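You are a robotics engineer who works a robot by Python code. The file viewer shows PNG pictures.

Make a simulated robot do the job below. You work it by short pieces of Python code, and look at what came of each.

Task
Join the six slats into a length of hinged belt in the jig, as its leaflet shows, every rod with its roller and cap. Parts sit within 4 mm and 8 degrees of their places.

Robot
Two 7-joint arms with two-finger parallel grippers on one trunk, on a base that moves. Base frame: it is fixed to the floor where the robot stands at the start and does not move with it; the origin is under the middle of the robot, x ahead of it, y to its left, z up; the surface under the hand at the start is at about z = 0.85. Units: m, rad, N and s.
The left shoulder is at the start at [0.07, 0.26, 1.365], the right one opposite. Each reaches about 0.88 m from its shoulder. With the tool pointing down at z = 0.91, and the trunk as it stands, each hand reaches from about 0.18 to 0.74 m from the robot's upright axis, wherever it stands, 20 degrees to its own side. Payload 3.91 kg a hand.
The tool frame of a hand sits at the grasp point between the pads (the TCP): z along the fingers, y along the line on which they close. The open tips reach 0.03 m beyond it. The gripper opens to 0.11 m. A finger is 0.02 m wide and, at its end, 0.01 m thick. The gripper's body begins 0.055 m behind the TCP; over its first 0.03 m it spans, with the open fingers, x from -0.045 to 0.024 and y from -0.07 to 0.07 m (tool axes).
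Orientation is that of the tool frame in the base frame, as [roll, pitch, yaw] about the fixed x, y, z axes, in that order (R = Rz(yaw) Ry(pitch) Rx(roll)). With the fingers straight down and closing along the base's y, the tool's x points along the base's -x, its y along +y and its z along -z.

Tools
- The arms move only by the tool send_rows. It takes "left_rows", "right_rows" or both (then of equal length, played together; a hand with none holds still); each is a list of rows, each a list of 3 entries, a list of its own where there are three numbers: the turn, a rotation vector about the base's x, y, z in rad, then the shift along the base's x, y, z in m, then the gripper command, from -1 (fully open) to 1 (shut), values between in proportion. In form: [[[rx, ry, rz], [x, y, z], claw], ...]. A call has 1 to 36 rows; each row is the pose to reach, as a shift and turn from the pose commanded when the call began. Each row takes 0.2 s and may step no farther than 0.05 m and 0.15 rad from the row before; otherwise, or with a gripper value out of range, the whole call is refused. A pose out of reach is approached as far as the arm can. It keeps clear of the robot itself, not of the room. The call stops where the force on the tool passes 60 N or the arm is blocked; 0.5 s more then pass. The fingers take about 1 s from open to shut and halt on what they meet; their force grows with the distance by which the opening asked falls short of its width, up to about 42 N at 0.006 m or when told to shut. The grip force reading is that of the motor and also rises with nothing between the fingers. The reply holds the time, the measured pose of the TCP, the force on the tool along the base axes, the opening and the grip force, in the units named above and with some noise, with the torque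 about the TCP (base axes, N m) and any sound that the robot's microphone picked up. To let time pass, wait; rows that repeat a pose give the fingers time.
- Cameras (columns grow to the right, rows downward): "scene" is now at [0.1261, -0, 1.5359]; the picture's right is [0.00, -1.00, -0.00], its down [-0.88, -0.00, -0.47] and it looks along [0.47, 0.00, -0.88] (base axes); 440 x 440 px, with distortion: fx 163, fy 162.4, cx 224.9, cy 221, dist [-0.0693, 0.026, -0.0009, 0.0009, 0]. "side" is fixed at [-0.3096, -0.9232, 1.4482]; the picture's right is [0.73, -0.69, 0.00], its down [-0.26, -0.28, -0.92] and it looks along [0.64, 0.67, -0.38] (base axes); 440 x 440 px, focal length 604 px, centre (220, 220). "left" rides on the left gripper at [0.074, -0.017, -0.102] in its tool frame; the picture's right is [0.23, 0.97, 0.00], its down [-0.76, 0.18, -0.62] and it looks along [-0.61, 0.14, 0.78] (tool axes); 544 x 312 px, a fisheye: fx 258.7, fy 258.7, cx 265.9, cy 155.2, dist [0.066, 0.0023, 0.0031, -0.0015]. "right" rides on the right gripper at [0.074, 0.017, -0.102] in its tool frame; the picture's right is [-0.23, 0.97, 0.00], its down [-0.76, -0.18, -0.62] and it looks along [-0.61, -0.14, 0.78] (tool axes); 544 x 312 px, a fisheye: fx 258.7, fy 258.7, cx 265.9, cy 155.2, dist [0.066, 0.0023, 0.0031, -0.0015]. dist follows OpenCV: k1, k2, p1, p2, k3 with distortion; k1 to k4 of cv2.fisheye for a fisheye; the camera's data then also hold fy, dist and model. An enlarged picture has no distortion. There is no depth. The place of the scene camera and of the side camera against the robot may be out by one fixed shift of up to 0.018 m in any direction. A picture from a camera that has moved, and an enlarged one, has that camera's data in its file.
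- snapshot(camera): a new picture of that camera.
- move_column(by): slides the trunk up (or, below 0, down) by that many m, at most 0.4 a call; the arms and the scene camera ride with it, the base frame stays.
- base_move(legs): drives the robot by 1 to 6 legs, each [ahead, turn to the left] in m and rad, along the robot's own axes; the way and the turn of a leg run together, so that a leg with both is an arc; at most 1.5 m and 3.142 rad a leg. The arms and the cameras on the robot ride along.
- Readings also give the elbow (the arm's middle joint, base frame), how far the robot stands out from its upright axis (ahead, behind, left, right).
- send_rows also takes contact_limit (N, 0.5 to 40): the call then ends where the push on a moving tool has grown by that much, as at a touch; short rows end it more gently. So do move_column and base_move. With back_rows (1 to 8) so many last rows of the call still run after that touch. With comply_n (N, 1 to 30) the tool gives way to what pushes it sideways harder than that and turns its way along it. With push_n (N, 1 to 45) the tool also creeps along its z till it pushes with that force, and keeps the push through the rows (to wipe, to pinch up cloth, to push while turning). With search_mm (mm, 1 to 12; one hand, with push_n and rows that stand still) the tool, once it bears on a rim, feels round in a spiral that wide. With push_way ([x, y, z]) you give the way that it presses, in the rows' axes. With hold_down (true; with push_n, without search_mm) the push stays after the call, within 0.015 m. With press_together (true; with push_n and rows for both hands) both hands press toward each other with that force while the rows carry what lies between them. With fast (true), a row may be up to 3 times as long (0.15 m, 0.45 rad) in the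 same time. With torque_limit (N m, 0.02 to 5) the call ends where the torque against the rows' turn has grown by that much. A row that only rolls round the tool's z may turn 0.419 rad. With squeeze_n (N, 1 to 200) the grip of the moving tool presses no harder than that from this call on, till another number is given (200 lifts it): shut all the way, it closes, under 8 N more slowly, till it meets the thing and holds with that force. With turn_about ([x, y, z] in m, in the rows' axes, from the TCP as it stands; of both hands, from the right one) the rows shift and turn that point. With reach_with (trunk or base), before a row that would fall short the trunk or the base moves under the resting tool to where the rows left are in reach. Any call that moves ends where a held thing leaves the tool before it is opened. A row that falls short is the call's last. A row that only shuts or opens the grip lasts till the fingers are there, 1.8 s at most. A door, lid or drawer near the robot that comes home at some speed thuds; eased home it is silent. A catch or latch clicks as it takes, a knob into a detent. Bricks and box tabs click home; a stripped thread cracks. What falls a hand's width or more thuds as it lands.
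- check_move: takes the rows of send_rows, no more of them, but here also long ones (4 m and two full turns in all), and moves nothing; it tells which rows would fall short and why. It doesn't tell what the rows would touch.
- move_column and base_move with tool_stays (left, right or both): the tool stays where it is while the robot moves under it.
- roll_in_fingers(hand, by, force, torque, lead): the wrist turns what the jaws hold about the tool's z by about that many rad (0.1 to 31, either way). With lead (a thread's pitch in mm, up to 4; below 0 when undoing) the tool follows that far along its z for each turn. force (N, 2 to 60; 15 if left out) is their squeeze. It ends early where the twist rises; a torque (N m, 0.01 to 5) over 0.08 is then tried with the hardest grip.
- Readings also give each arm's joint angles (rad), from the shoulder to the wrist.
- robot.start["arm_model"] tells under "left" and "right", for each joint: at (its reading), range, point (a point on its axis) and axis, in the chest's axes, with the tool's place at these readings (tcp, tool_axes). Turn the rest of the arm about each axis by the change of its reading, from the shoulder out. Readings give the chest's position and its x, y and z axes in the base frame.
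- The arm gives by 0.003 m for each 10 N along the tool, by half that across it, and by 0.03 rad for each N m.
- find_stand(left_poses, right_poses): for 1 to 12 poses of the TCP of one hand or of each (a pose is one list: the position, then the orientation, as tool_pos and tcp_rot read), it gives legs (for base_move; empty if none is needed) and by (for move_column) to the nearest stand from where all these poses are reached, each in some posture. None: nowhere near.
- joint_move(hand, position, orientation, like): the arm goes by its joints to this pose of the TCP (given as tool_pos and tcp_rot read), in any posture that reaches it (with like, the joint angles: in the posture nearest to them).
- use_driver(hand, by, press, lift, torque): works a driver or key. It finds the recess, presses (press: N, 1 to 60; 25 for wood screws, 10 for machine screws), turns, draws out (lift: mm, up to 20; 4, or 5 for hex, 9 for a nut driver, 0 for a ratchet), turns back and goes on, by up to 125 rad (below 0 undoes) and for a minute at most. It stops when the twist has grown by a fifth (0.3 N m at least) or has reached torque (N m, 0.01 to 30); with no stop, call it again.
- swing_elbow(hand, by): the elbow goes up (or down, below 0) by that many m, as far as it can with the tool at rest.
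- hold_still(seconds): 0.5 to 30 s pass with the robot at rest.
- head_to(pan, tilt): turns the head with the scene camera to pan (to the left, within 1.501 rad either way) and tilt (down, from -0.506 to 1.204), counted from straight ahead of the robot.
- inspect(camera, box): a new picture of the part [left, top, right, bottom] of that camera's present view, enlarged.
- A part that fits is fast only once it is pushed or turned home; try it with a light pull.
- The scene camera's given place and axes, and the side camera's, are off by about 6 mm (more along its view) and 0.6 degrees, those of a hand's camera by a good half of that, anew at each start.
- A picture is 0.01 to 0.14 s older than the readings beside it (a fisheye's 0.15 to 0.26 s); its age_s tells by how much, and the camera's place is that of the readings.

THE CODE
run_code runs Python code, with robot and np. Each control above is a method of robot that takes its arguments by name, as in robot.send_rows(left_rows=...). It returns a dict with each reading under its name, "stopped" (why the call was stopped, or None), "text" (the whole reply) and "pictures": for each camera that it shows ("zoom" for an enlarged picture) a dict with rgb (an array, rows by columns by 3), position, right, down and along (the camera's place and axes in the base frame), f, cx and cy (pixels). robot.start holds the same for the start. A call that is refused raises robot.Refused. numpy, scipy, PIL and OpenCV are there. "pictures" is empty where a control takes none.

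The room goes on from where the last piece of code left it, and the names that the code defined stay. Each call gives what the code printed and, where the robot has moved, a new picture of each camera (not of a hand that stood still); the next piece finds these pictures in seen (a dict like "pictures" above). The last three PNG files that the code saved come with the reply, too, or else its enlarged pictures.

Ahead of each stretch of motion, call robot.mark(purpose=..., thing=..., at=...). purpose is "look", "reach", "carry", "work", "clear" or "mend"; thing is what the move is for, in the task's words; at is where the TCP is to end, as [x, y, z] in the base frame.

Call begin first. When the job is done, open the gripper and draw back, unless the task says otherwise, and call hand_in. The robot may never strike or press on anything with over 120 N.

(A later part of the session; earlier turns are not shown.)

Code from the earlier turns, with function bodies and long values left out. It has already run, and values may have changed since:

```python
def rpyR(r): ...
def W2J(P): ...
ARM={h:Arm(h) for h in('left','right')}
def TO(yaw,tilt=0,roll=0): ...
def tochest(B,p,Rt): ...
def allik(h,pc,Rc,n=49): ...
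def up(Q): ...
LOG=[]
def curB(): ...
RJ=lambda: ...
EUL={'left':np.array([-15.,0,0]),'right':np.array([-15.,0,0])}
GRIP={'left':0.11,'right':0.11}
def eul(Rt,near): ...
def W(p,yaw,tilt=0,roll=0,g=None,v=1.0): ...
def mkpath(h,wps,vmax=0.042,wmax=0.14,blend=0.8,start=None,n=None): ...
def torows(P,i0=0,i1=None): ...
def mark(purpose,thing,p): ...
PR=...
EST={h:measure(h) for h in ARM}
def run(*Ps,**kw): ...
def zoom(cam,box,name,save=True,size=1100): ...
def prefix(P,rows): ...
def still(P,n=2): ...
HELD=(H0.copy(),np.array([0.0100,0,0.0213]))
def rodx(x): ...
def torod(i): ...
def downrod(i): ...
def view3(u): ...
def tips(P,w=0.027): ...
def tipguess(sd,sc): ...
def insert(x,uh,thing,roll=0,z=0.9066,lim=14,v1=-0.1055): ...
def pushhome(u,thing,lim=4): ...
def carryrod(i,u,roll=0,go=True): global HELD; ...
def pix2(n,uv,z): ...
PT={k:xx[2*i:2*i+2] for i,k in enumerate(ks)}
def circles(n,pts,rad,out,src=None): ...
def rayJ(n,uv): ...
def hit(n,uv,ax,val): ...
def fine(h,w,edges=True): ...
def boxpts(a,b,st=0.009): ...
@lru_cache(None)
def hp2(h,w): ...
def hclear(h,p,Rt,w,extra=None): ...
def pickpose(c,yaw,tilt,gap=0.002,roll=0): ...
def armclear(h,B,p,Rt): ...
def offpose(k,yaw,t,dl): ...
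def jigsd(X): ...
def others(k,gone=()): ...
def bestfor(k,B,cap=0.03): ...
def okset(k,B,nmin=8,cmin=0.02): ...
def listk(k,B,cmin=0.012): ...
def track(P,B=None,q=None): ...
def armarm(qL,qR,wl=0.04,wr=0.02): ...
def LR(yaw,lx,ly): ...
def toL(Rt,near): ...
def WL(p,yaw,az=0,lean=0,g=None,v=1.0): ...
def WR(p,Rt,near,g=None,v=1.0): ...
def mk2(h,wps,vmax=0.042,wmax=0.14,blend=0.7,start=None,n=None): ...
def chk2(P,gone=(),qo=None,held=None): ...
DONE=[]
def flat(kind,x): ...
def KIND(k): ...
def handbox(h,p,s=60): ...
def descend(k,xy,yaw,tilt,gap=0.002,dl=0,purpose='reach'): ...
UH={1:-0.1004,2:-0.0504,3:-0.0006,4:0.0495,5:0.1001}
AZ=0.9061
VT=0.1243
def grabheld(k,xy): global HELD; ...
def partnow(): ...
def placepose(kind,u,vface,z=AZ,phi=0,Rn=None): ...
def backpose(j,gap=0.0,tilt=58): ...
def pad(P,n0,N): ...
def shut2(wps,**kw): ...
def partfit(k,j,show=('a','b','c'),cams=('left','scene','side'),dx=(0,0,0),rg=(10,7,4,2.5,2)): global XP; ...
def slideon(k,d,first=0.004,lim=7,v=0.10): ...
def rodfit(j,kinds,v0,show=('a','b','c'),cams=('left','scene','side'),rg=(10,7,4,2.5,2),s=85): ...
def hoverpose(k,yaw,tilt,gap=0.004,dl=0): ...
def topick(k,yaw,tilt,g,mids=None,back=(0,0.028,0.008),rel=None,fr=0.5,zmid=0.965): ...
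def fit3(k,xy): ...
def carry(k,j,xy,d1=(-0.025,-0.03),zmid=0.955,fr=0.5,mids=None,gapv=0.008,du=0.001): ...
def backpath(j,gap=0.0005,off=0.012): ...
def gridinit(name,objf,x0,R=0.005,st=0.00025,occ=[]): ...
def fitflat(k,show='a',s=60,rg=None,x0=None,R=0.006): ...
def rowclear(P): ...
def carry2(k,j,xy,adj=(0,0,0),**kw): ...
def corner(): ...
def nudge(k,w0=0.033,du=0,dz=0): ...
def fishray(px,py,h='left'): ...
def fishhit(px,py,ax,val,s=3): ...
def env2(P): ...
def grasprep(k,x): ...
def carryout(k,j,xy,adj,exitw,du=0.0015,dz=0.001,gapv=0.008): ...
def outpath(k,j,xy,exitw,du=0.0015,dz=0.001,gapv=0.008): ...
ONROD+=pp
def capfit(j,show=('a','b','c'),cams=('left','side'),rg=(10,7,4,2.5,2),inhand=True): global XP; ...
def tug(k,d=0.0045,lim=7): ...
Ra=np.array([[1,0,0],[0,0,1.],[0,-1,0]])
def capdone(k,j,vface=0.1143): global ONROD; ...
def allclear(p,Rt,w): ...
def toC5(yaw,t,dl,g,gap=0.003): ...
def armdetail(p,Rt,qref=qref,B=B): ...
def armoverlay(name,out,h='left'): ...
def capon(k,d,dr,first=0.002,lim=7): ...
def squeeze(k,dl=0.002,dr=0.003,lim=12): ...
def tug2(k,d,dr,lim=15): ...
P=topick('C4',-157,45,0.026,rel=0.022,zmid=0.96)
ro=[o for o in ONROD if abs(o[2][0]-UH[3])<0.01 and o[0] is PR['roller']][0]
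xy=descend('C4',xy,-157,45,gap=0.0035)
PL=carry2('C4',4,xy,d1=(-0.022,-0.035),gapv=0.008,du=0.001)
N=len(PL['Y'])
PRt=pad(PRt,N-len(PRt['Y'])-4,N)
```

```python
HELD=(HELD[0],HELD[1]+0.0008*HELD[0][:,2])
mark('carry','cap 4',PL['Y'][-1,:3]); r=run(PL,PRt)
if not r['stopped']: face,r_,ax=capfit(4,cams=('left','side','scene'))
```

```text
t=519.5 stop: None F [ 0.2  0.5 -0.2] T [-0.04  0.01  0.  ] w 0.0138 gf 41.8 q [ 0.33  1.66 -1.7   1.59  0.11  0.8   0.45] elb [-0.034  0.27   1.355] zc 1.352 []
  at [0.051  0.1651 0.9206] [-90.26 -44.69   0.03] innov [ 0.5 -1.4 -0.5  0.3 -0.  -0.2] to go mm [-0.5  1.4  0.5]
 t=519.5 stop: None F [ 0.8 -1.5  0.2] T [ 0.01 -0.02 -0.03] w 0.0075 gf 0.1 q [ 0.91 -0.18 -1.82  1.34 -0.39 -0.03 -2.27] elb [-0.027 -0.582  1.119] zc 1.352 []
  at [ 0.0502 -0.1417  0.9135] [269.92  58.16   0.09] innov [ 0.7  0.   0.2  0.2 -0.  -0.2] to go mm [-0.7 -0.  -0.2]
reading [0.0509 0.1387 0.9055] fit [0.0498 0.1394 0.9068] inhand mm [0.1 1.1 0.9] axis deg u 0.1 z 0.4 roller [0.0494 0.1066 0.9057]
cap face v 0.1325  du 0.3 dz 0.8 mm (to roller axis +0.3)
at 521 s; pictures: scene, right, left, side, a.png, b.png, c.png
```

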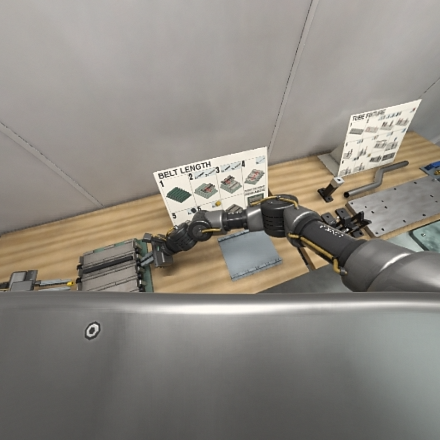

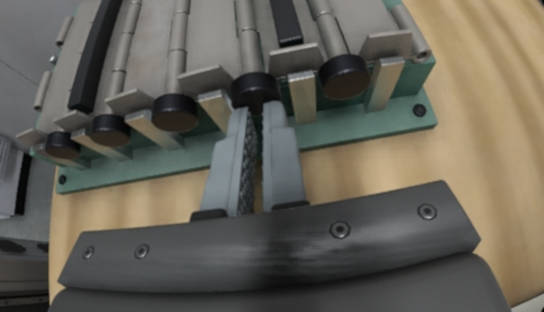

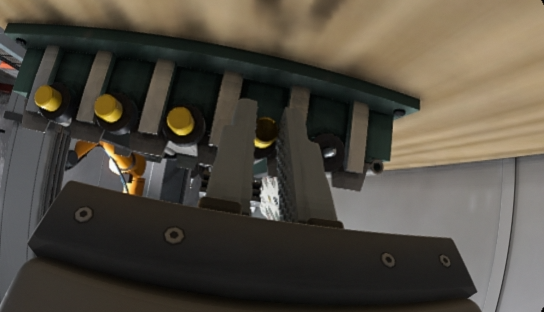

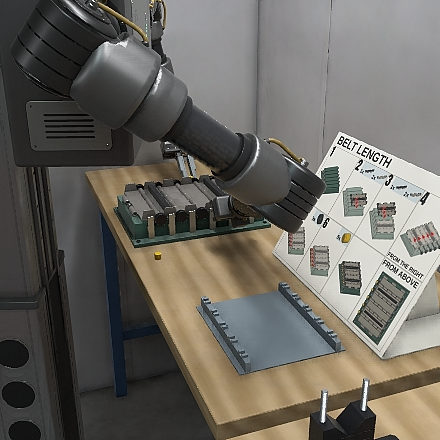

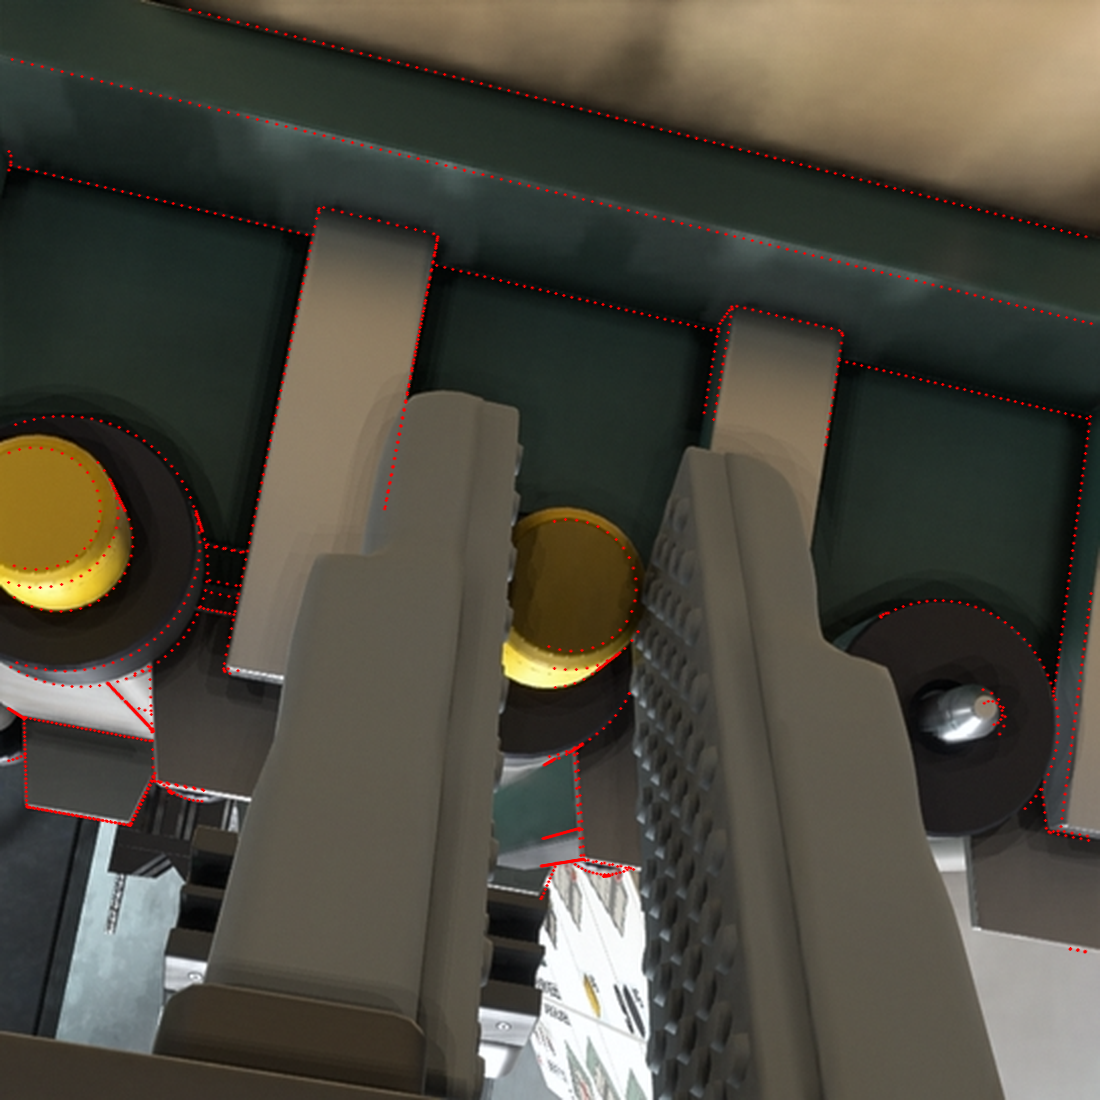

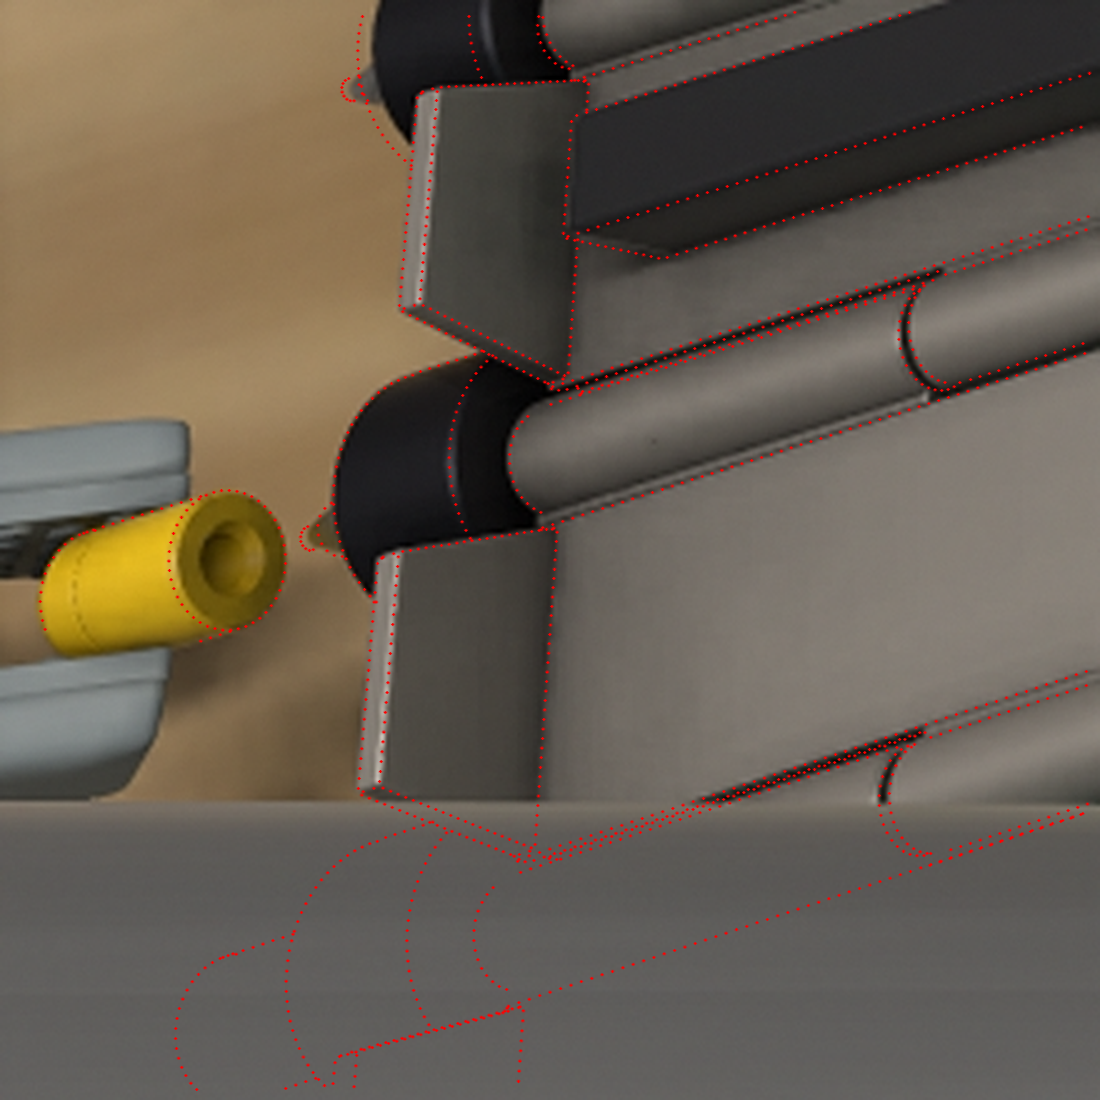

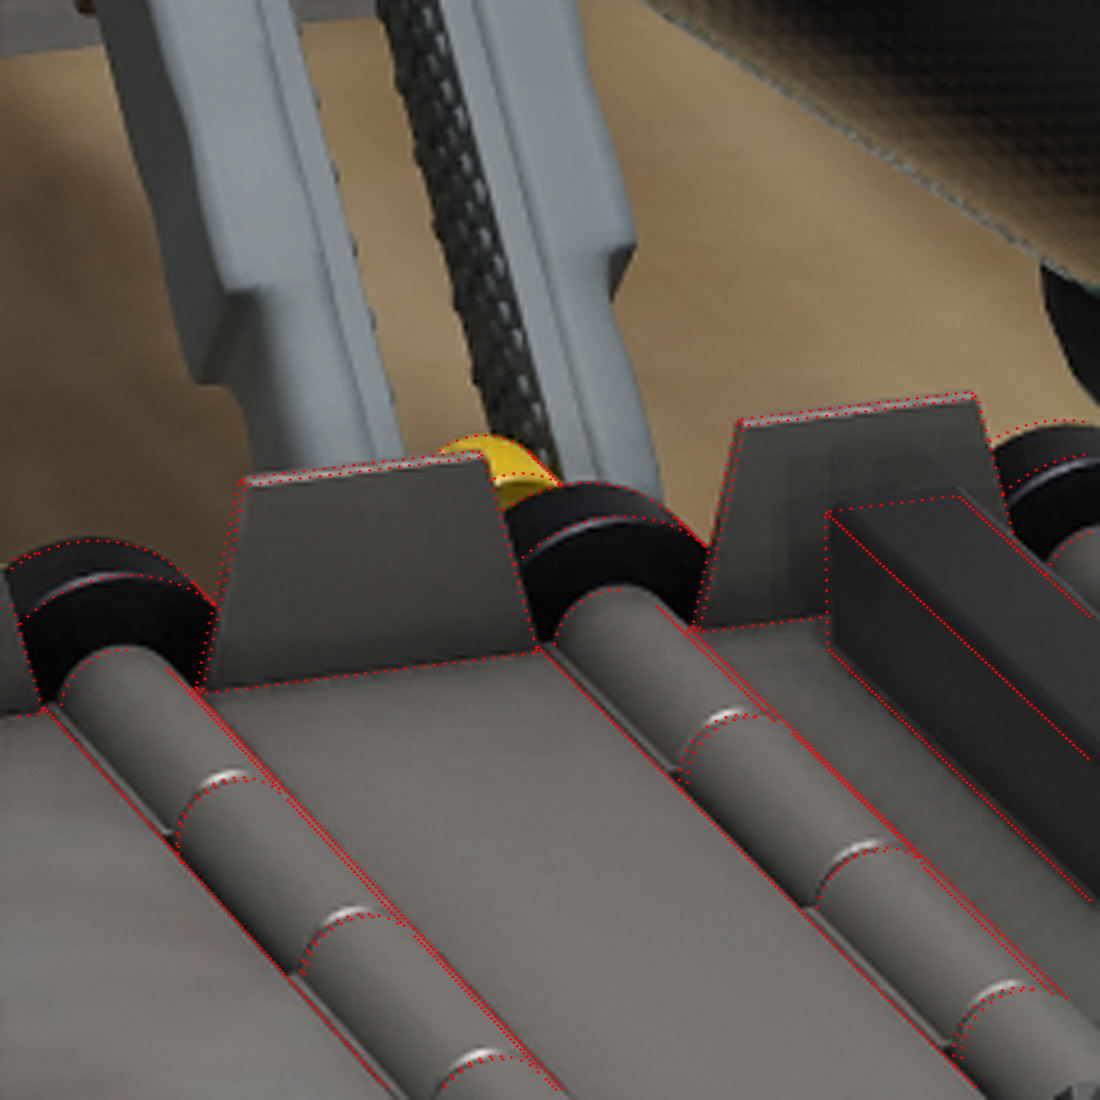

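```python
r=capon('C4',[-0.0003,-0.0210,-0.0007],[0,0.001,0],first=0.003,lim=9)
if 'snap' not in r['text']: face,r_,ax=capfit(4,cams=('left','side','scene'))
```

```text
t=523.8 stop: None F [-1.3  6.4 -1. ] T [ 0.04 -0.    0.01] w 0.0138 gf 42.1 q [ 0.34  1.66 -1.68  1.64  0.08  0.75  0.45] elb [-0.032  0.27   1.356] zc 1.352 ['heard: snap']
  at [0.0499 0.1472 0.9193] [-90.03 -44.63  -0.09] innov [-0.8  3.1 -0.6  0.1  0.1  0.1] to go mm [ 0.8 -3.1  0.6]
 t=523.8 stop: None F [-1.  -5.1  1. ] T [0. 0. 0.] w 0.0073 gf 0.0 q [ 0.92 -0.18 -1.82  1.34 -0.39 -0.03 -2.27] elb [-0.024 -0.58   1.123] zc 1.352 ['heard: snap']
  at [ 0.0499 -0.1422  0.9135] [269.92  58.1    0.03] innov [-0.2 -1.5  0.  -0.1  0.   0. ] to go mm [0.2 1.5 0. ]
['left_mean force: [2.1, 4.92, -0.4]', 'right_mean force: [-2.09, -4.14, 0.72]', 'heard: snap']
at 524 s; pictures: scene, left, side
```

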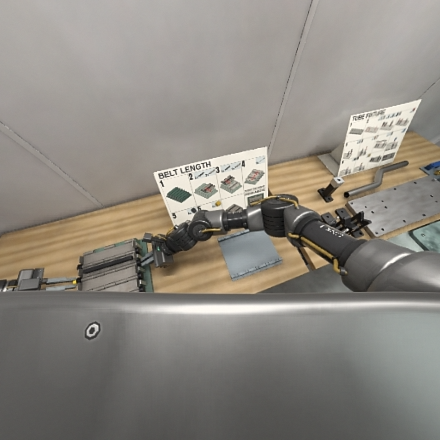

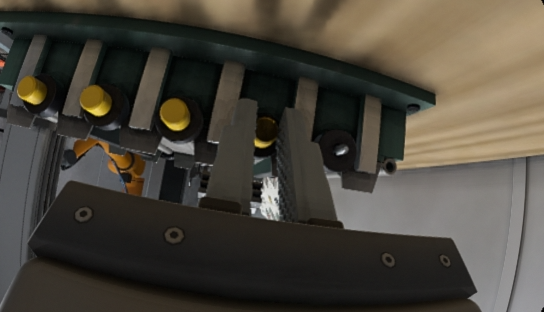

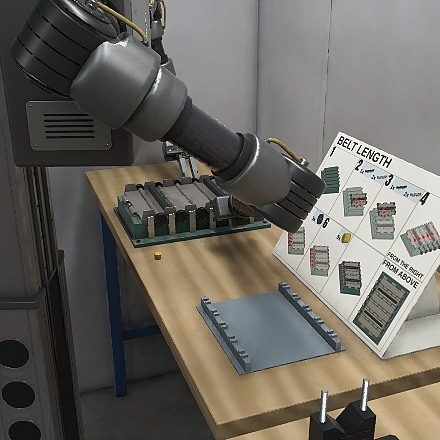

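```python
Fv=tug2('C4',0.0052,0.003); DONE.append('C4'); capdone('C4',4,0.1148)
for o in ONROD:
    if o[0] is PR['roller'] and abs(o[2][0])<0.06: o[2][1]=0.1070
    if o[0] is PR['roller'] and o[2][0]>0.09: o[2][1]=0.1066
for L in LOG:
    if 'clock' in L and 255<L['clock']<284 and 'left_tool_pos' in L:
        print(L['clock'],[ (np.round(W2J(L[h+'_tool_pos']),3),np.round(eul(RJ().T@rpyR(L[h+'_tcp_rot']),[-90 if h=='left' else 270,0,0]),0),L[h+'_joint angles']) for h in('left','right')])
```

```text
t=525.9 stop: None F [-0.2 -4.1  1.3] T [-0.04  0.01  0.  ] w 0.0138 gf 42.1 q [ 0.33  1.66 -1.68  1.63  0.09  0.76  0.45] elb [-0.032  0.27   1.353] zc 1.352 []
  at [0.0498 0.149  0.9205] [-90.08 -45.21  -0.21] innov [-0.1 -3.4  1.2 -0.6  0.1 -0.1] to go mm [ 0.1  3.4 -1.2]
 t=525.9 stop: None F [-0.3  1.1  0. ] T [ 0.06 -0.01 -0.02] w 0.0073 gf 0.0 q [ 0.92 -0.18 -1.82  1.34 -0.39 -0.03 -2.27] elb [-0.024 -0.584  1.123] zc 1.352 []
  at [ 0.0485 -0.1445  0.9138] [269.97  58.21   0.09] innov [-1.4  0.7  0.3  0.1 -0.   0. ] to go mm [ 1.4 -0.7 -0.3]
F left [ 0.1183 -2.3379 -0.05  ] []
257.1 [(array([-0.317,  0.175,  1.028]), array([-232.,    1.,    0.]), [1.569, 1.363, -2.065, 2.257, -1.168, -0.293, -2.051]), (array([-0.096, -0.122,  0.924]), array([270.,   1., -13.]), [1.255, -0.225, -1.955, 1.234, -1.098, 0.024, -1.272])]
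259.5 [(array([-0.317,  0.175,  1.028]), array([-232.,    1.,    0.]), [1.569, 1.363, -2.065, 2.257, -1.168, -0.293, -2.051]), (array([-0.097, -0.141,  0.923]), array([270.,   0., -13.]), [1.253, -0.183, -1.951, 1.311, -1.105, -0.005, -1.244])]
261.8 [(array([-0.317,  0.175,  1.028]), array([-232.,    1.,    0.]), [1.569, 1.363, -2.065, 2.255, -1.168, -0.293, -2.051]), (array([-0.098, -0.121,  0.923]), array([270.,   0., -13.]), [1.253, -0.237, -1.957, 1.218, -1.107, 0.031, -1.274])]
264.7 [(array([-0.286,  0.15 ,  1.074]), array([-135.,    0.,    0.]), [1.653, 1.26, -1.979, 2.365, -1.314, -0.222, -0.113]), (array([-0.023, -0.351,  1.1  ]), array([313.,  25.,   0.]), [1.567, 0.695, -1.836, 2.26, -0.962, -0.003, -1.983])]
268.4 [(array([ 0.135, -0.028,  1.074]), array([-178.,    0.,    0.]), [1.651, 1.258, -1.977, 2.367, -1.314, -0.22, -0.115]), (array([-0.009, -0.572,  1.1  ]), array([271.,  25.,  -0.]), [1.564, 0.695, -1.838, 2.258, -0.962, -0.005, -1.983])]
269.8 [(array([ 0.136, -0.027,  1.007]), array([-178.,    0.,    0.]), [1.641, 1.26, -1.963, 2.365, -1.319, -0.22, -0.117]), (array([-0.008, -0.572,  1.031]), array([271.,  25.,   0.]), [1.56, 0.693, -1.836, 2.255, -0.963, -0.007, -1.984])]
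274.6 [(array([-0.068, -0.208,  0.915]), array([-60.,  48.,  -0.]), [1.33, -0.019, -2.234, 2.021, -1.281, 0.314, 2.876]), (array([-0.008, -0.573,  1.03 ]), array([271.,  25.,  -0.]), [1.569, 0.696, -1.833, 2.26, -0.967, 0.0, -1.977])]
276.7 [(array([-0.074, -0.198,  0.878]), array([-60.,  48.,  -0.]), [1.25, -0.031, -2.307, 1.925, -1.253, 0.253, 2.817]), (array([-0.008, -0.573,  1.03 ]), array([271.,  25.,  -0.]), [1.562, 0.695, -1.836, 2.257, -0.963, -0.005, -1.984])]
283.3 [(array([0.1  , 0.161, 0.923]), array([-90., -42.,  -0.]), [1.62, 1.742, -2.449, 1.553, -0.604, 0.721, 0.209]), (array([ 0.099, -0.143,  0.912]), array([270.,  58.,  -0.]), [0.979, -0.248, -1.791, 1.168, -0.435, 0.108, -2.257])]
at 526 s; pictures: scene, side
```

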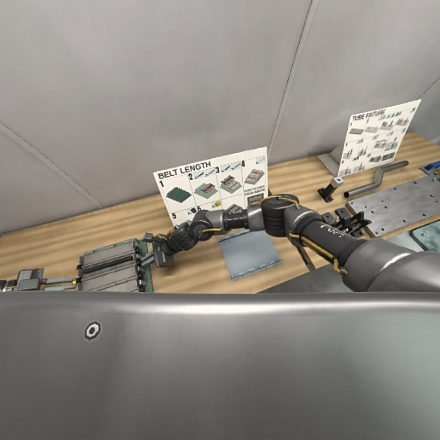

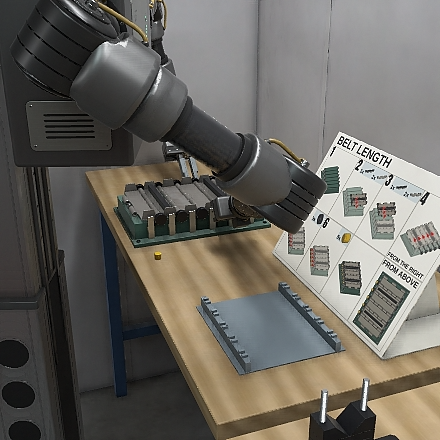

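```python
print(np.round(ARM['left'].rng,2)); B=curB()
def iks(h,p,Rt): return up(allik(h,*tochest(B,p,Rt)))
QR={}
for nm,(p,e) in {'a':((-0.008,-0.573,1.03),(271,25,0)),'b':((0.0,-0.50,1.0),(271,35,0)),'c':((0.02,-0.45,0.98),(270,45,0)),'d':((0.0,-0.55,1.0),(270,45,0))}.items():
    Q=iks('right',np.array(p),TO(*e)); 
    if len(Q): QR[nm]=Q[np.argmin(((Q-np.array([1.3,0.5,-1.83,2.0,-0.7,0,-2.1]))**2).sum(1))]; print(nm,len(Q),np.round(QR[nm],2),hclear('right',np.array(p),TO(*e),0.01),armclear('right',B,np.array(p),TO(*e)))
for yaw in(-90,-80,-70,-60,-50,-40):
    for t in(40,45,50,55):
        p,Rt=pickpose(PT['C1'],yaw,t,0.003); Q=iks('left',p,Rt); Qh=iks('left',p+[0,0,0.03]-0.015*Rt[:,2],Rt)
        if len(Q) and len(Qh): 
            Q2=Q[Q[:,6]>0] if (Q[:,6]>0).any() else Q; q=Q2[len(Q2)//2]; print(yaw,t,len(Q),len(Qh),'j7 %.2f..%.2f'%(Q[:,6].min(),Q[:,6].max()),np.round(q,2),{k:int(armarm(q,v)[0]*1e3) for k,v in QR.items()},np.round(armclear('left',B,p,Rt)[1:3],3))
```

```text
[[-1.15  2.97]
 [-0.4   2.57]
 [-2.57  2.57]
 [ 0.03  2.51]
 [-1.47  1.47]
 [-2.01  2.01]
 [-3.    3.  ]]
a 20 [ 1.56  0.68 -1.89  2.22 -0.91 -0.02 -2.03] (np.float64(0.15781659336585413), 'leaf') (20, np.float64(0.21507183265897356), np.float64(0.21586208376739136), 'chest')
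b 23 [ 1.36  0.58 -1.82  2.14 -0.79 -0.07 -2.08] (np.float64(0.1319472552055435), 'leaf') (23, np.float64(0.18830923874492017), np.float64(0.19269902742034128), 'table')
c 26 [ 1.26  0.52 -1.83  2.   -0.61 -0.01 -2.18] (np.float64(0.10090072539962697), 'leaf') (26, np.float64(0.1346664652431187), np.float64(0.15710992177418803), 'table')
d 24 [ 1.31  0.78 -1.82  2.06 -0.67  0.16 -2.3 ] (np.float64(0.12811981053151603), 'leaf') (24, np.float64(0.16978083004793182), np.float64(0.18236761487868552), 'table')
-90 40 3 2 j7 2.86..2.87 [ 1.11 -0.35 -2.4   2.04 -1.4  -0.01  2.86] {'a': 119, 'b': 79, 'c': 61, 'd': 146} [0.014 0.015]
-90 45 2 1 j7 2.80..2.81 [ 1.1  -0.38 -2.42  1.96 -1.4   0.1   2.81] {'a': 108, 'b': 68, 'c': 52, 'd': 133} [0.027 0.027]
-80 40 7 2 j7 2.90..2.95 [ 1.17 -0.29 -2.4   2.05 -1.28  0.02  2.92] {'a': 131, 'b': 82, 'c': 59, 'd': 141} [0.025 0.028]
-80 45 6 6 j7 2.84..2.89 [ 1.16 -0.32 -2.42  1.97 -1.28  0.13  2.87] {'a': 122, 'b': 70, 'c': 45, 'd': 127} [0.036 0.04 ]
-80 50 5 5 j7 2.78..2.82 [ 1.13 -0.33 -2.41  1.88 -1.34  0.22  2.8 ] {'a': 118, 'b': 58, 'c': 32, 'd': 112} [0.049 0.053]
-80 55 4 3 j7 2.71..2.75 [ 1.12 -0.37 -2.46  1.79 -1.34  0.33  2.74] {'a': 111, 'b': 50, 'c': 23, 'd': 100} [0.064 0.067]
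-70 45 9 5 j7 2.89..2.97 [ 1.18 -0.22 -2.38  1.98 -1.22  0.14  2.92] {'a': 127, 'b': 75, 'c': 41, 'd': 126} [0.053 0.059]
-70 50 8 9 j7 2.82..2.91 [ 1.18 -0.26 -2.41  1.89 -1.22  0.26  2.87] {'a': 123, 'b': 61, 'c': 26, 'd': 111} [0.066 0.072]
-70 55 7 8 j7 2.75..2.84 [ 1.14 -0.27 -2.41  1.8  -1.28  0.35  2.79] {'a': 111, 'b': 46, 'c': 12, 'd': 97} [0.072 0.073]
-60 50 10 6 j7 2.87..2.98 [ 1.19 -0.15 -2.38  1.9  -1.16  0.27  2.93] {'a': 128, 'b': 72, 'c': 40, 'd': 125} [0.066 0.085]
-60 55 9 11 j7 2.80..2.92 [ 1.16 -0.16 -2.37  1.81 -1.22  0.36  2.85] {'a': 128, 'b': 59, 'c': 22, 'd': 112} [0.068 0.073]
-50 55 11 7 j7 2.85..2.99 [ 1.17 -0.04 -2.33  1.83 -1.16  0.37  2.91] {'a': 145, 'b': 82, 'c': 44, 'd': 136} [0.063 0.074]
-40 55 8 3 j7 2.90..2.99 [ 1.11  0.12 -2.2   1.84 -1.22  0.32  2.95] {'a': 170, 'b': 114, 'c': 70, 'd': 167} [0.066 0.073]
at 526 s; pictures: none, as the robot has not moved
```

```python
yaw,t=-68,50; p0,R0=EST['left']; ph,Rt=hoverpose('C1',yaw,t,gap=0.003)
GRIP['left']=0.022
PL=mk2('left',[WR(p0+[0,0.028,0.008],R0,-90,v=0.4),WL([0.095,0.14,0.99],-92,55,42,g=0.026),WL([0.10,-0.04,1.005],-84,0,40),WL([-0.03,-0.21,0.985],-72,-50,46),WR(ph+[0.003,-0.008,0.02],Rt,yaw,v=0.9),WR(ph,Rt,yaw,v=0.4)]); GRIP['left']=0.0
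PL=still(prefix(PL,[np.r_[p0,eul(R0,EUL['left']),0.022]]),2); N=len(PL['Y'])
pr,Rr=EST['right']; PRt=mkpath('right',[W(pr+[-0.003,-0.03,0.008],*EUL['right'],v=0.5),W([0.015,-0.30,0.965],270,52,0),W([0.0,-0.55,1.0],270,45,0)]); print(N,len(PRt['Y'])); PRt=pad(PRt,1,N)
qR=chk2(PRt,gone=DONE); qL=chk2(PL,gone=DONE+['C1'],qo=qR[-1]); print(np.round(qL,2)); print((armarm(qL,qR)*1e3).astype(int))
```

```text
25 13
right rows 25 nmin 22 0 hand 0.6 jig 0 arm 67 leaf 0 arms 307 j7 -2.25..-2.09 | every row is in reach
left rows 25 nmin 9 12 hand 7.3 jig 0 arm 54 chest 21 arms 98 j7 0.25..2.91 | left hand would fall short: row 17, 18, 19, 20, 21, 22, 23, 24, 25 (row 17: the arm would meet the other arm; short by 0.012 m and 0.035 rad; another posture of the arm reaches the last pose; with reach_with the robot looks for a place from which the rows are in reach)
[[ 0.25  1.66 -1.62  1.63  0.12  0.77  0.47]
 [ 0.27  1.66 -1.64  1.62  0.12  0.78  0.46]
 [ 0.26  1.67 -1.63  1.59  0.12  0.81  0.47]
 [ 0.21  1.69 -1.52  1.59  0.    0.84  0.44]
 [ 0.15  1.71 -1.3   1.61 -0.3   0.83  0.38]
 [ 0.23  1.68 -1.13  1.61 -0.73  0.8   0.29]
 [ 0.23  1.62 -0.9   1.6  -1.1   0.71  0.25]
 [ 0.18  1.53 -0.66  1.66 -1.34  0.56  0.36]
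 [ 0.57  1.46 -0.94  1.75 -1.46  0.44  0.56]
 [ 1.1   1.38 -1.49  1.84 -1.46  0.41  0.78]
 [ 1.33  1.26 -1.74  1.9  -1.46  0.4   0.99]
 [ 1.41  1.12 -1.85  1.93 -1.46  0.41  1.19]
 [ 1.42  1.   -1.87  2.01 -1.46  0.38  1.43]
 [ 1.4   0.88 -1.87  2.1  -1.46  0.33  1.7 ]
 [ 1.39  0.72 -1.88  2.16 -1.46  0.3   1.97]
 [ 1.38  0.54 -1.91  2.18 -1.46  0.31  2.21]
 [ 1.36  0.36 -1.94  2.15 -1.46  0.33  2.41]
 [ 1.33  0.2  -1.98  2.12 -1.46  0.35  2.57]
 [ 1.28  0.06 -2.03  2.09 -1.46  0.33  2.72]
 [ 1.23 -0.06 -2.08  2.05 -1.46  0.3   2.85]
 [ 1.18 -0.13 -2.14  2.   -1.46  0.28  2.91]
 [ 1.15 -0.15 -2.16  1.97 -1.46  0.26  2.91]
 [ 1.14 -0.14 -2.17  1.96 -1.46  0.25  2.9 ]
 [ 1.14 -0.14 -2.17  1.96 -1.46  0.25  2.9 ]
 [ 1.14 -0.14 -2.17  1.96 -1.46  0.25  2.9 ]]
[307 307 307 306 306 309 320 337 360 385 396 396 396 388 331 274 210 154 116  98  98 104 107 107 107]
at 527 s; pictures: scene, side
```

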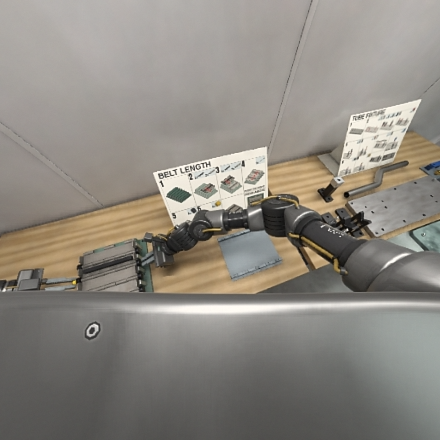

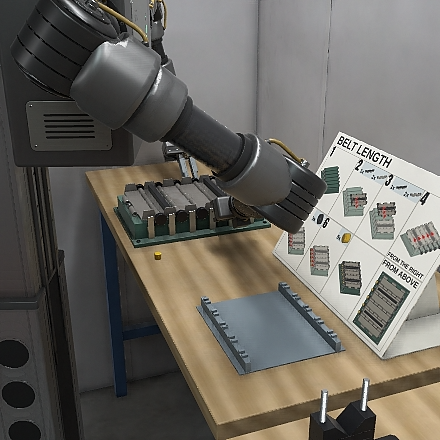

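```python
pk,_=pickpose(PT['C1'],yaw,t,0.003)
Px=dict(PL,Y=np.vstack([PL['Y'],np.r_[(ph+pk)/2,yaw,t,0,0.026],np.r_[pk,yaw,t,0,0.026]])); Py=dict(PRt,Y=np.vstack([PRt['Y'],PRt['Y'][-2:]]))
c=robot.check_move(left_rows=torows(Px),right_rows=torows(Py)); print(c['text'][:600]); print(np.round(PL['Y'],3)); print(np.round(PRt['Y'][:15],3))
```

```text
every row is in reach
[[  0.05    0.149   0.92  -90.084 -45.206  -0.206   0.022]
 [  0.05    0.154   0.922 -90.084 -45.206  -0.207   0.022]
 [  0.05    0.164   0.926 -89.938 -45.048  -0.624   0.022]
 [  0.055   0.17    0.935 -88.896 -43.846  -3.735   0.023]
 [  0.067   0.163   0.952 -86.912 -41.076 -10.51    0.024]
 [  0.08    0.151   0.97  -85.137 -37.651 -18.152   0.025]
 [  0.091   0.135   0.985 -83.944 -33.395 -24.64    0.026]
 [  0.096   0.107   0.992 -83.366 -27.327 -28.836   0.026]
 [  0.097   0.074   0.996 -83.264 -20.246 -31.669   0.026]
 [  0.098   0.04    0.998 -83.523 -13.032 -34.191   0.026]
 [  0.099   0.006   1.001 -84.105  -5.809 -36.586   0.026]
 [  0.096  -0.028   1.003 -84.903   1.405 -38.304   0.026]
 [  0.083  -0.06    1.002 -85.449   8.604 -37.822   0.026]
 [  0.06   -0.092   0.999 -85.398  15.765 -35.426   0.026]
 [  0.036  -0.123   0.995 -84.849  22.853 -32.409   0.026]
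 [  0.012  -0.154   0.992 -83.79   29.836 -28.962   0.026]
 [ -0.012  -0.185   0.987 -82.066  36.522 -24.852   0.026]
 [ -0.038  -0.207   0.979 -79.423  41.98  -19.583   0.026]
 [ -0.068  -0.217   0.964 -75.837  45.64  -13.033   0.026]
 [ -0.097  -0.222   0.947 -71.76   48.231  -6.076   0.026]
 [ -0.116  -0.223   0.931 -68.816  49.656  -1.297   0.026]
 [ -0.122  -0.22    0.919 -68.035  49.986  -0.056   0.026]
 [ -0.123  -0.219   0.915 -68.     50.     -0.      0.026]
 [ -0.123  -0.219   0.915 -68.     50.     -0.      0.026]
 [ -0.123  -0.219   0.915 -68.     50.     -0.      0.026]]
[[  0.049  -0.145   0.914 269.973  58.213   0.091   0.008]
 [  0.048  -0.151   0.915 269.973  58.204   0.091   0.008]
 [  0.046  -0.167   0.92  269.974  57.997   0.088   0.008]
 [  0.04   -0.195   0.929 269.978  57.09    0.075   0.008]
 [  0.032  -0.23    0.941 269.985  55.45    0.051   0.008]
 [  0.023  -0.268   0.954 269.993  53.622   0.025   0.008]
 [  0.016  -0.307   0.964 269.998  51.996   0.007   0.008]
 [  0.012  -0.347   0.971 270.     50.694   0.001   0.008]
 [  0.01   -0.388   0.977 270.     49.539   0.      0.008]
 [  0.007  -0.429   0.983 270.     48.4     0.      0.008]
 [  0.005  -0.469   0.989 270.     47.261   0.      0.008]
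 [  0.002  -0.508   0.994 270.     46.164   0.      0.008]
 [  0.001  -0.538   0.998 270.     45.35    0.      0.008]
 [  0.     -0.55    1.    270.     45.      0.      0.008]
 [  0.     -0.55    1.    270.     45.      0.      0.008]]
at 527 s; pictures: scene, side
```

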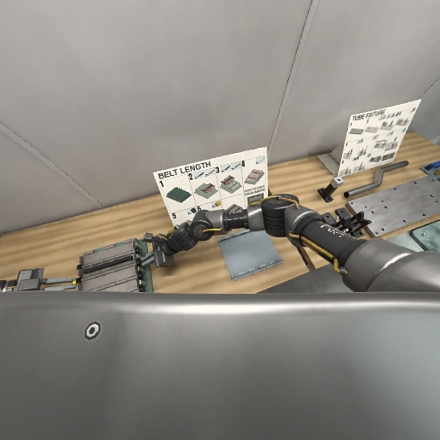

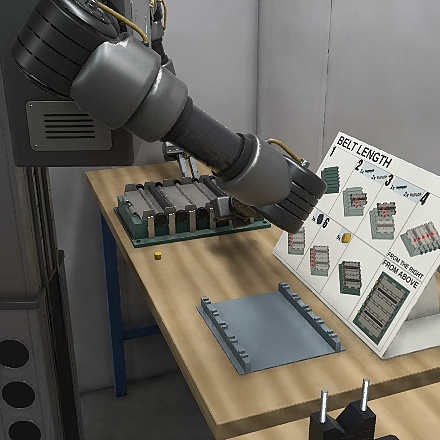

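```python
mark('reach','cap 1',PL['Y'][-1,:3]); r=run(PL,PRt); xy=fitflat('C1',R=0.007,s=45)
```

```text
t=533.0 stop: None F [ 0.1 -0.5  0. ] T [-0.01 -0.01  0.01] w 0.0254 gf 0.1 q [ 1.22 -0.2  -2.27  1.99 -1.31  0.3   2.93] elb [ 0.131 -0.293  1.206] zc 1.3471 []
  at [-0.1226 -0.2151  0.9147] [-67.97  50.08  -0.03] innov [ 0.1  3.4 -0.1  0.1  0.   0.1] to go mm [-0.1 -3.4  0.1]
 t=533.0 stop: None F [-0.   0.1  0.9] T [ 0.   -0.01  0.01] w 0.0073 gf 0.1 q [ 1.33  0.79 -1.84  2.07 -0.66  0.16 -2.29] elb [-0.148 -0.905  1.271] zc 1.3471 []
  at [ 0.     -0.551   0.9986] [269.97  44.86   0.09] innov [ 0.  -1.  -1.4 -0.1 -0.1 -0.1] to go mm [-0.   1.   1.4]
fit [-0.1338 -0.1921] sd [0. 0.] n 125 rms 0.30
C1 hand cam [-0.1338 -0.1921] before [-0.1331 -0.1927]
at 533 s; pictures: scene, right, left, side, a.png
```

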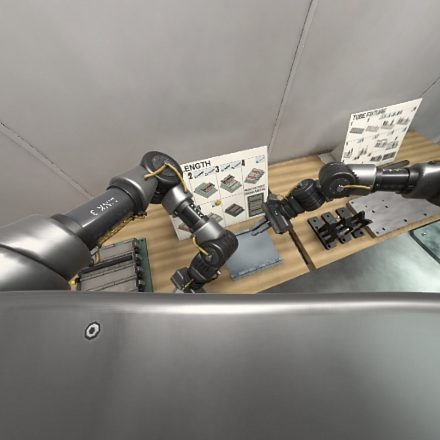

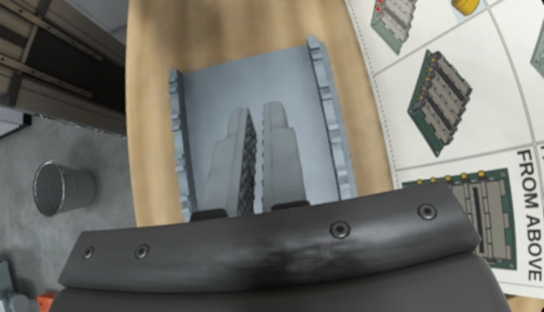

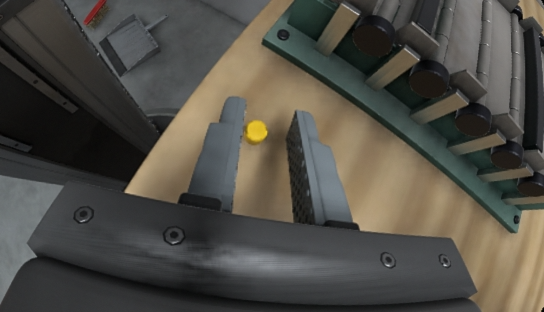

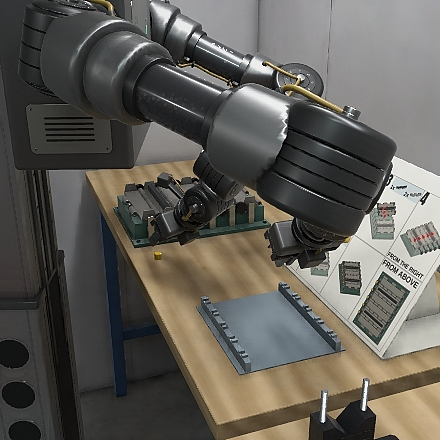

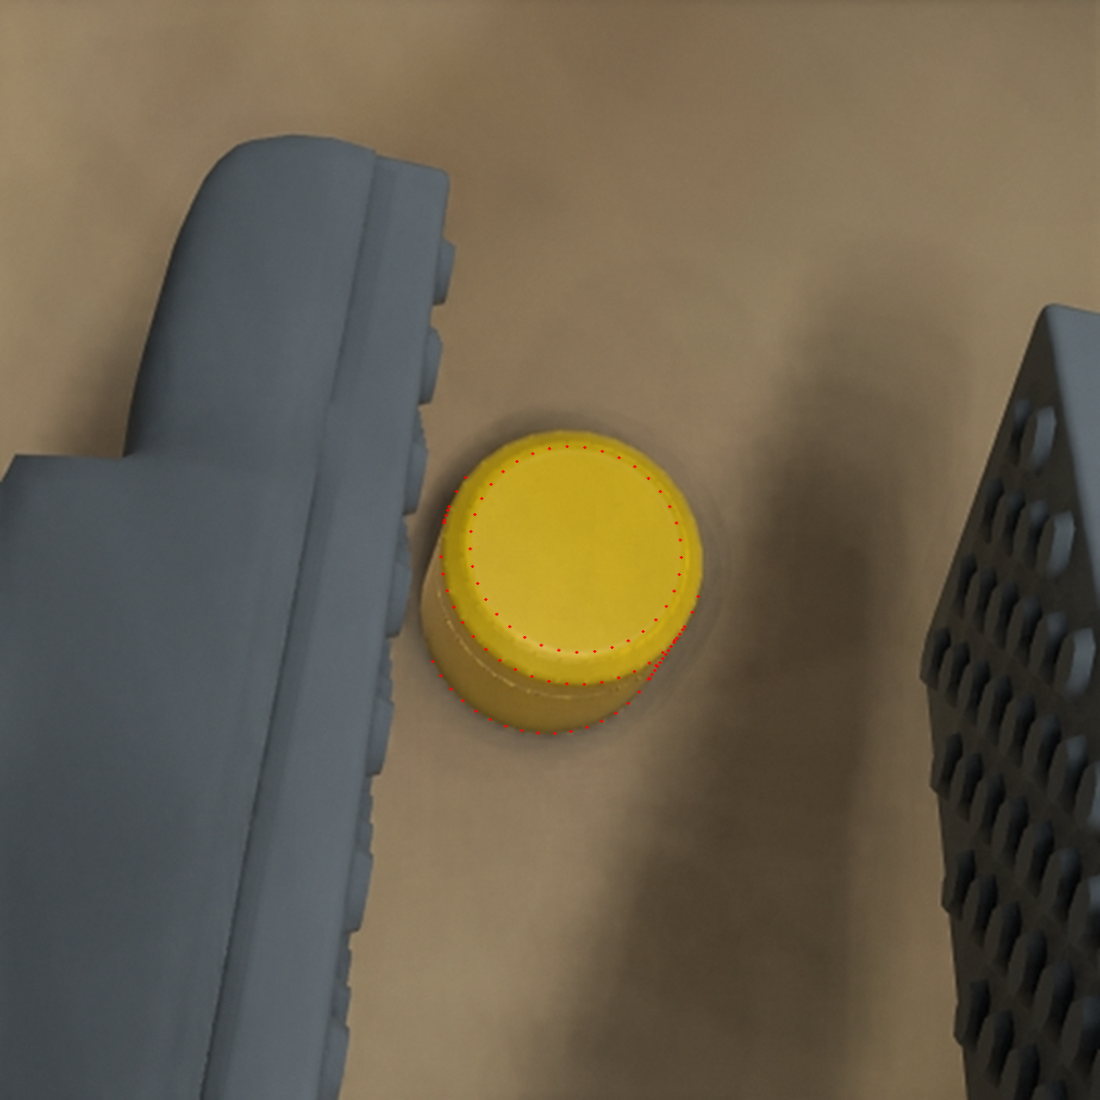

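```python
xy=descend('C1',xy,-68,50,gap=0.0035); x3=fit3('C1',xy)
grabheld('C1',xy); p0,R0=EST['left']; y0=EUL['left'][0]; pp_,Rp=placepose('cap',UH[5]+0.0005,VT+0.008,AZ)
PL=still(shut2([WR(p0+[0.002,-0.003,0.034],R0,y0,v=0.45),WR(p0+[0.04,-0.012,0.046],R0,y0,v=0.22),WL([-0.01,-0.19,0.985],-73,-45,45),WL([0.11,-0.04,1.005],-84,0,39),WL([0.12,0.15,0.99],-92,58,38),WR(pp_+[0,0.018,0.012],Rp,-90,v=0.9),WR(pp_,Rp,-90,v=0.3)]),2); N=len(PL['Y'])
pb,Rb=backpose(5,0.0); PRt=mkpath('right',[W([0.045,-0.32,0.97],270,52,0),W(pb+[-0.006,-0.035,0.008],270,58,0,v=0.9),W(pb+[0,-0.008,0.001],270,58,0,v=0.4),W(pb,270,58,0,v=0.12)],blend=0.55); print(N,len(PRt['Y'])); PRt=pad(PRt,N-len(PRt['Y'])-1,N)
qL=track(PL); qR=track(PRt); print((armarm(qL,qR)*1e3).astype(int)); chk2(PRt,gone=DONE+['C1'],qo=qL[-1]); chk2(PL,gone=DONE+['C1']); rowclear(PRt)
c=robot.check_move(left_rows=torows(PL),right_rows=torows(PRt)); print(c['text'][:400])
```

```text
t=534.9 stop: None F [0.1 0.3 0.1] T [ 0.01  0.01 -0.02] w 0.0254 gf 0.0 q [ 1.15 -0.2  -2.33  1.9  -1.3   0.24  2.87] elb [ 0.119 -0.288  1.179] zc 1.3471 []
  at [-0.127  -0.2094  0.8806] [-67.97  50.08  -0.03] innov [ 0.7 -2.1 -0.1  0.1  0.   0.1] to go mm [-0.7  2.1  0.1]
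fit [-0.1333 -0.1932] sd [0. 0.] n 146 rms 0.41
C1 hand cam [-0.1333 -0.1932] before [-0.1331 -0.1927]
corner-axis mm: along -1.0 across -0.3 height 3.4
fit [-0.1333 -0.1925 -0.0027] sd [0.     0.0002 0.0005] n 147 rms 0.37
3d fit [-0.1333 -0.1925 -0.0027] corner over bench mm 6.1
held [-0.007   0.      0.0285] [ 0.7669  0.     -0.6418]
28 15
[112 113 116 114 108 104 100  98 113 152 207 270 314 338 349 358 363 345 333 329 329 331 334 335 332 324 322 322]
right rows 28 nmin 20 25 hand -2.2 jig 26 arm 29 leaf 24 arms 322 j7 -2.39..-2.18 | right hand would fall short: row 18, 19, 20, 21, 22, 23, 24, 25, 26, 27, 28 (row 18: the arm would meet the other arm; short by 0.032 m and 0.017 rad; the last pose is in reach with the trunk moved by 0.05 m; with reach_with the robot looks for a place from which the rows are in reach)
left rows 28 nmin 9 0 hand 22.7 jig 25 arm 54 chest 3 arms 99 j7 0.19..2.94 | every row is in reach
['127 leaf', '127 leaf', '127 leaf', '127 leaf', '127 leaf', '127 leaf', '127 leaf', '127 leaf', '127 leaf', '127 leaf', '127 leaf', '127 leaf', '123 leaf', '115 leaf', '105 leaf', '95 leaf', '85 leaf', '75 leaf', '62 leaf', '47 leaf', '31 leaf', '15 leaf', '9 leaf', '8 leaf', '15 leaf', '20 leaf', '21 leaf', '21 leaf']
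every row is in reach
at 535 s; pictures: scene, left, side, a.png
```

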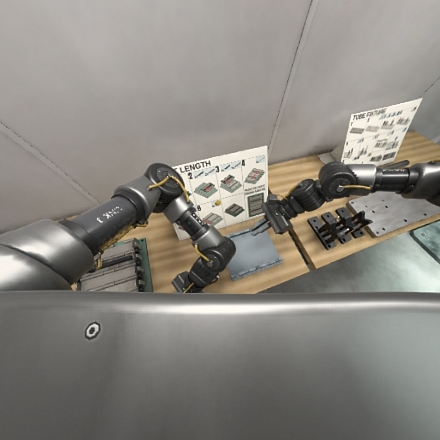

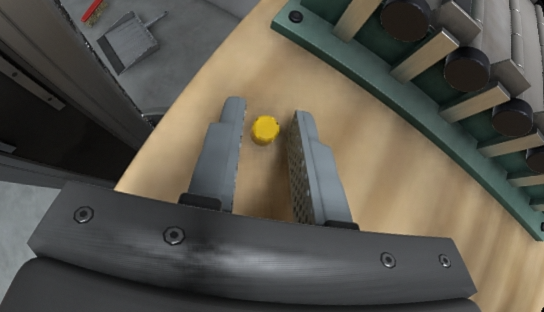

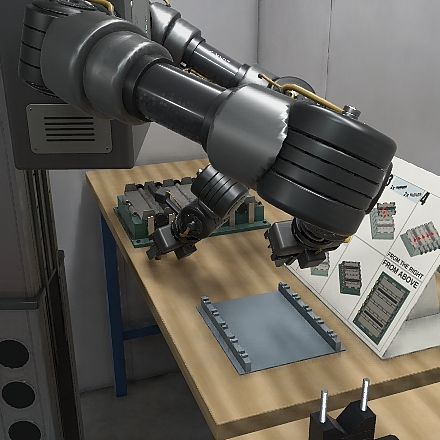

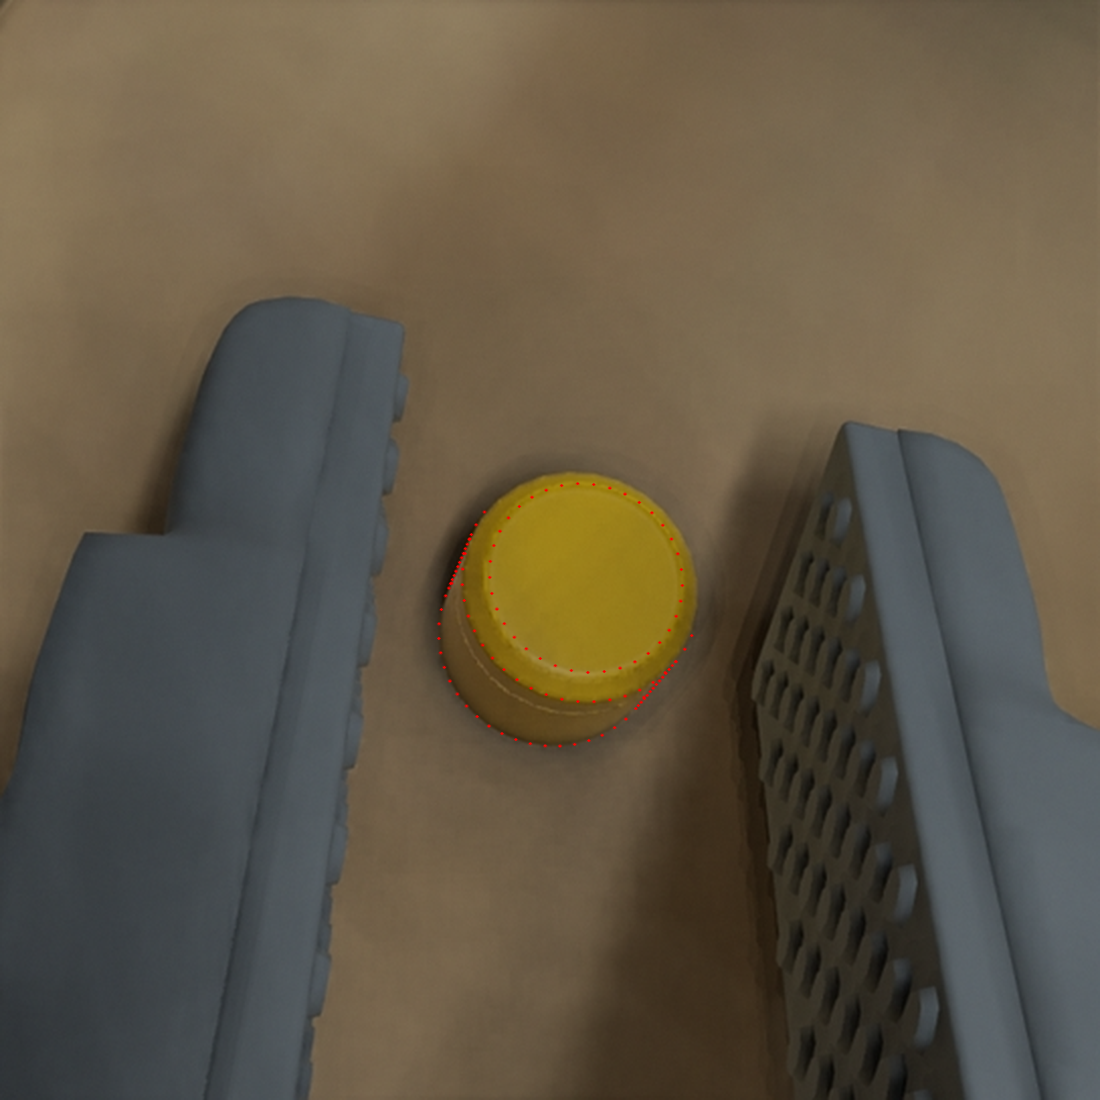

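```python
PRt=mkpath('right',[W([0.025,-0.32,0.97],270,52,0),W([0.06,-0.178,0.928],270,58,0,v=0.9),W(pb+[-0.003,-0.010,0.001],270,58,0,v=0.45),W(pb,270,58,0,v=0.12)],blend=0.5); PRt=pad(PRt,N-len(PRt['Y'])-1,N); rowclear(PRt)
qR=track(PRt); aa=armarm(qL,qR); print((aa*1e3).astype(int)); cl=min(hclear('right',y[:3],TO(*y[3:6]),0.01)[0] for y in PRt['Y'])
c=robot.check_move(left_rows=torows(PL),right_rows=torows(PRt)); print(c['text'][:400])
if cl>0.017 and aa.min()>0.08 and 'every row' in c['text']:
    mark('carry','cap 1',PL['Y'][-1,:3]); r=run(PL,PRt)
    if not r['stopped']: face,r_,ax=capfit(5,cams=('left','side','scene'))
```

```text
['127 leaf', '127 leaf', '127 leaf', '127 leaf', '127 leaf', '127 leaf', '127 leaf', '127 leaf', '127 leaf', '127 leaf', '127 leaf', '124 leaf', '118 leaf', '111 leaf', '104 leaf', '97 leaf', '90 leaf', '80 leaf', '67 leaf', '54 leaf', '41 leaf', '34 leaf', '23 leaf', '14 leaf', '16 leaf', '20 leaf', '21 leaf', '21 leaf']
[112 113 116 114 108 104 100  98 113 152 207 255 280 299 311 319 328 321 314 310 309 314 322 331 331 324 322 322]
every row is in reach
at 535 s; pictures: scene, side
```

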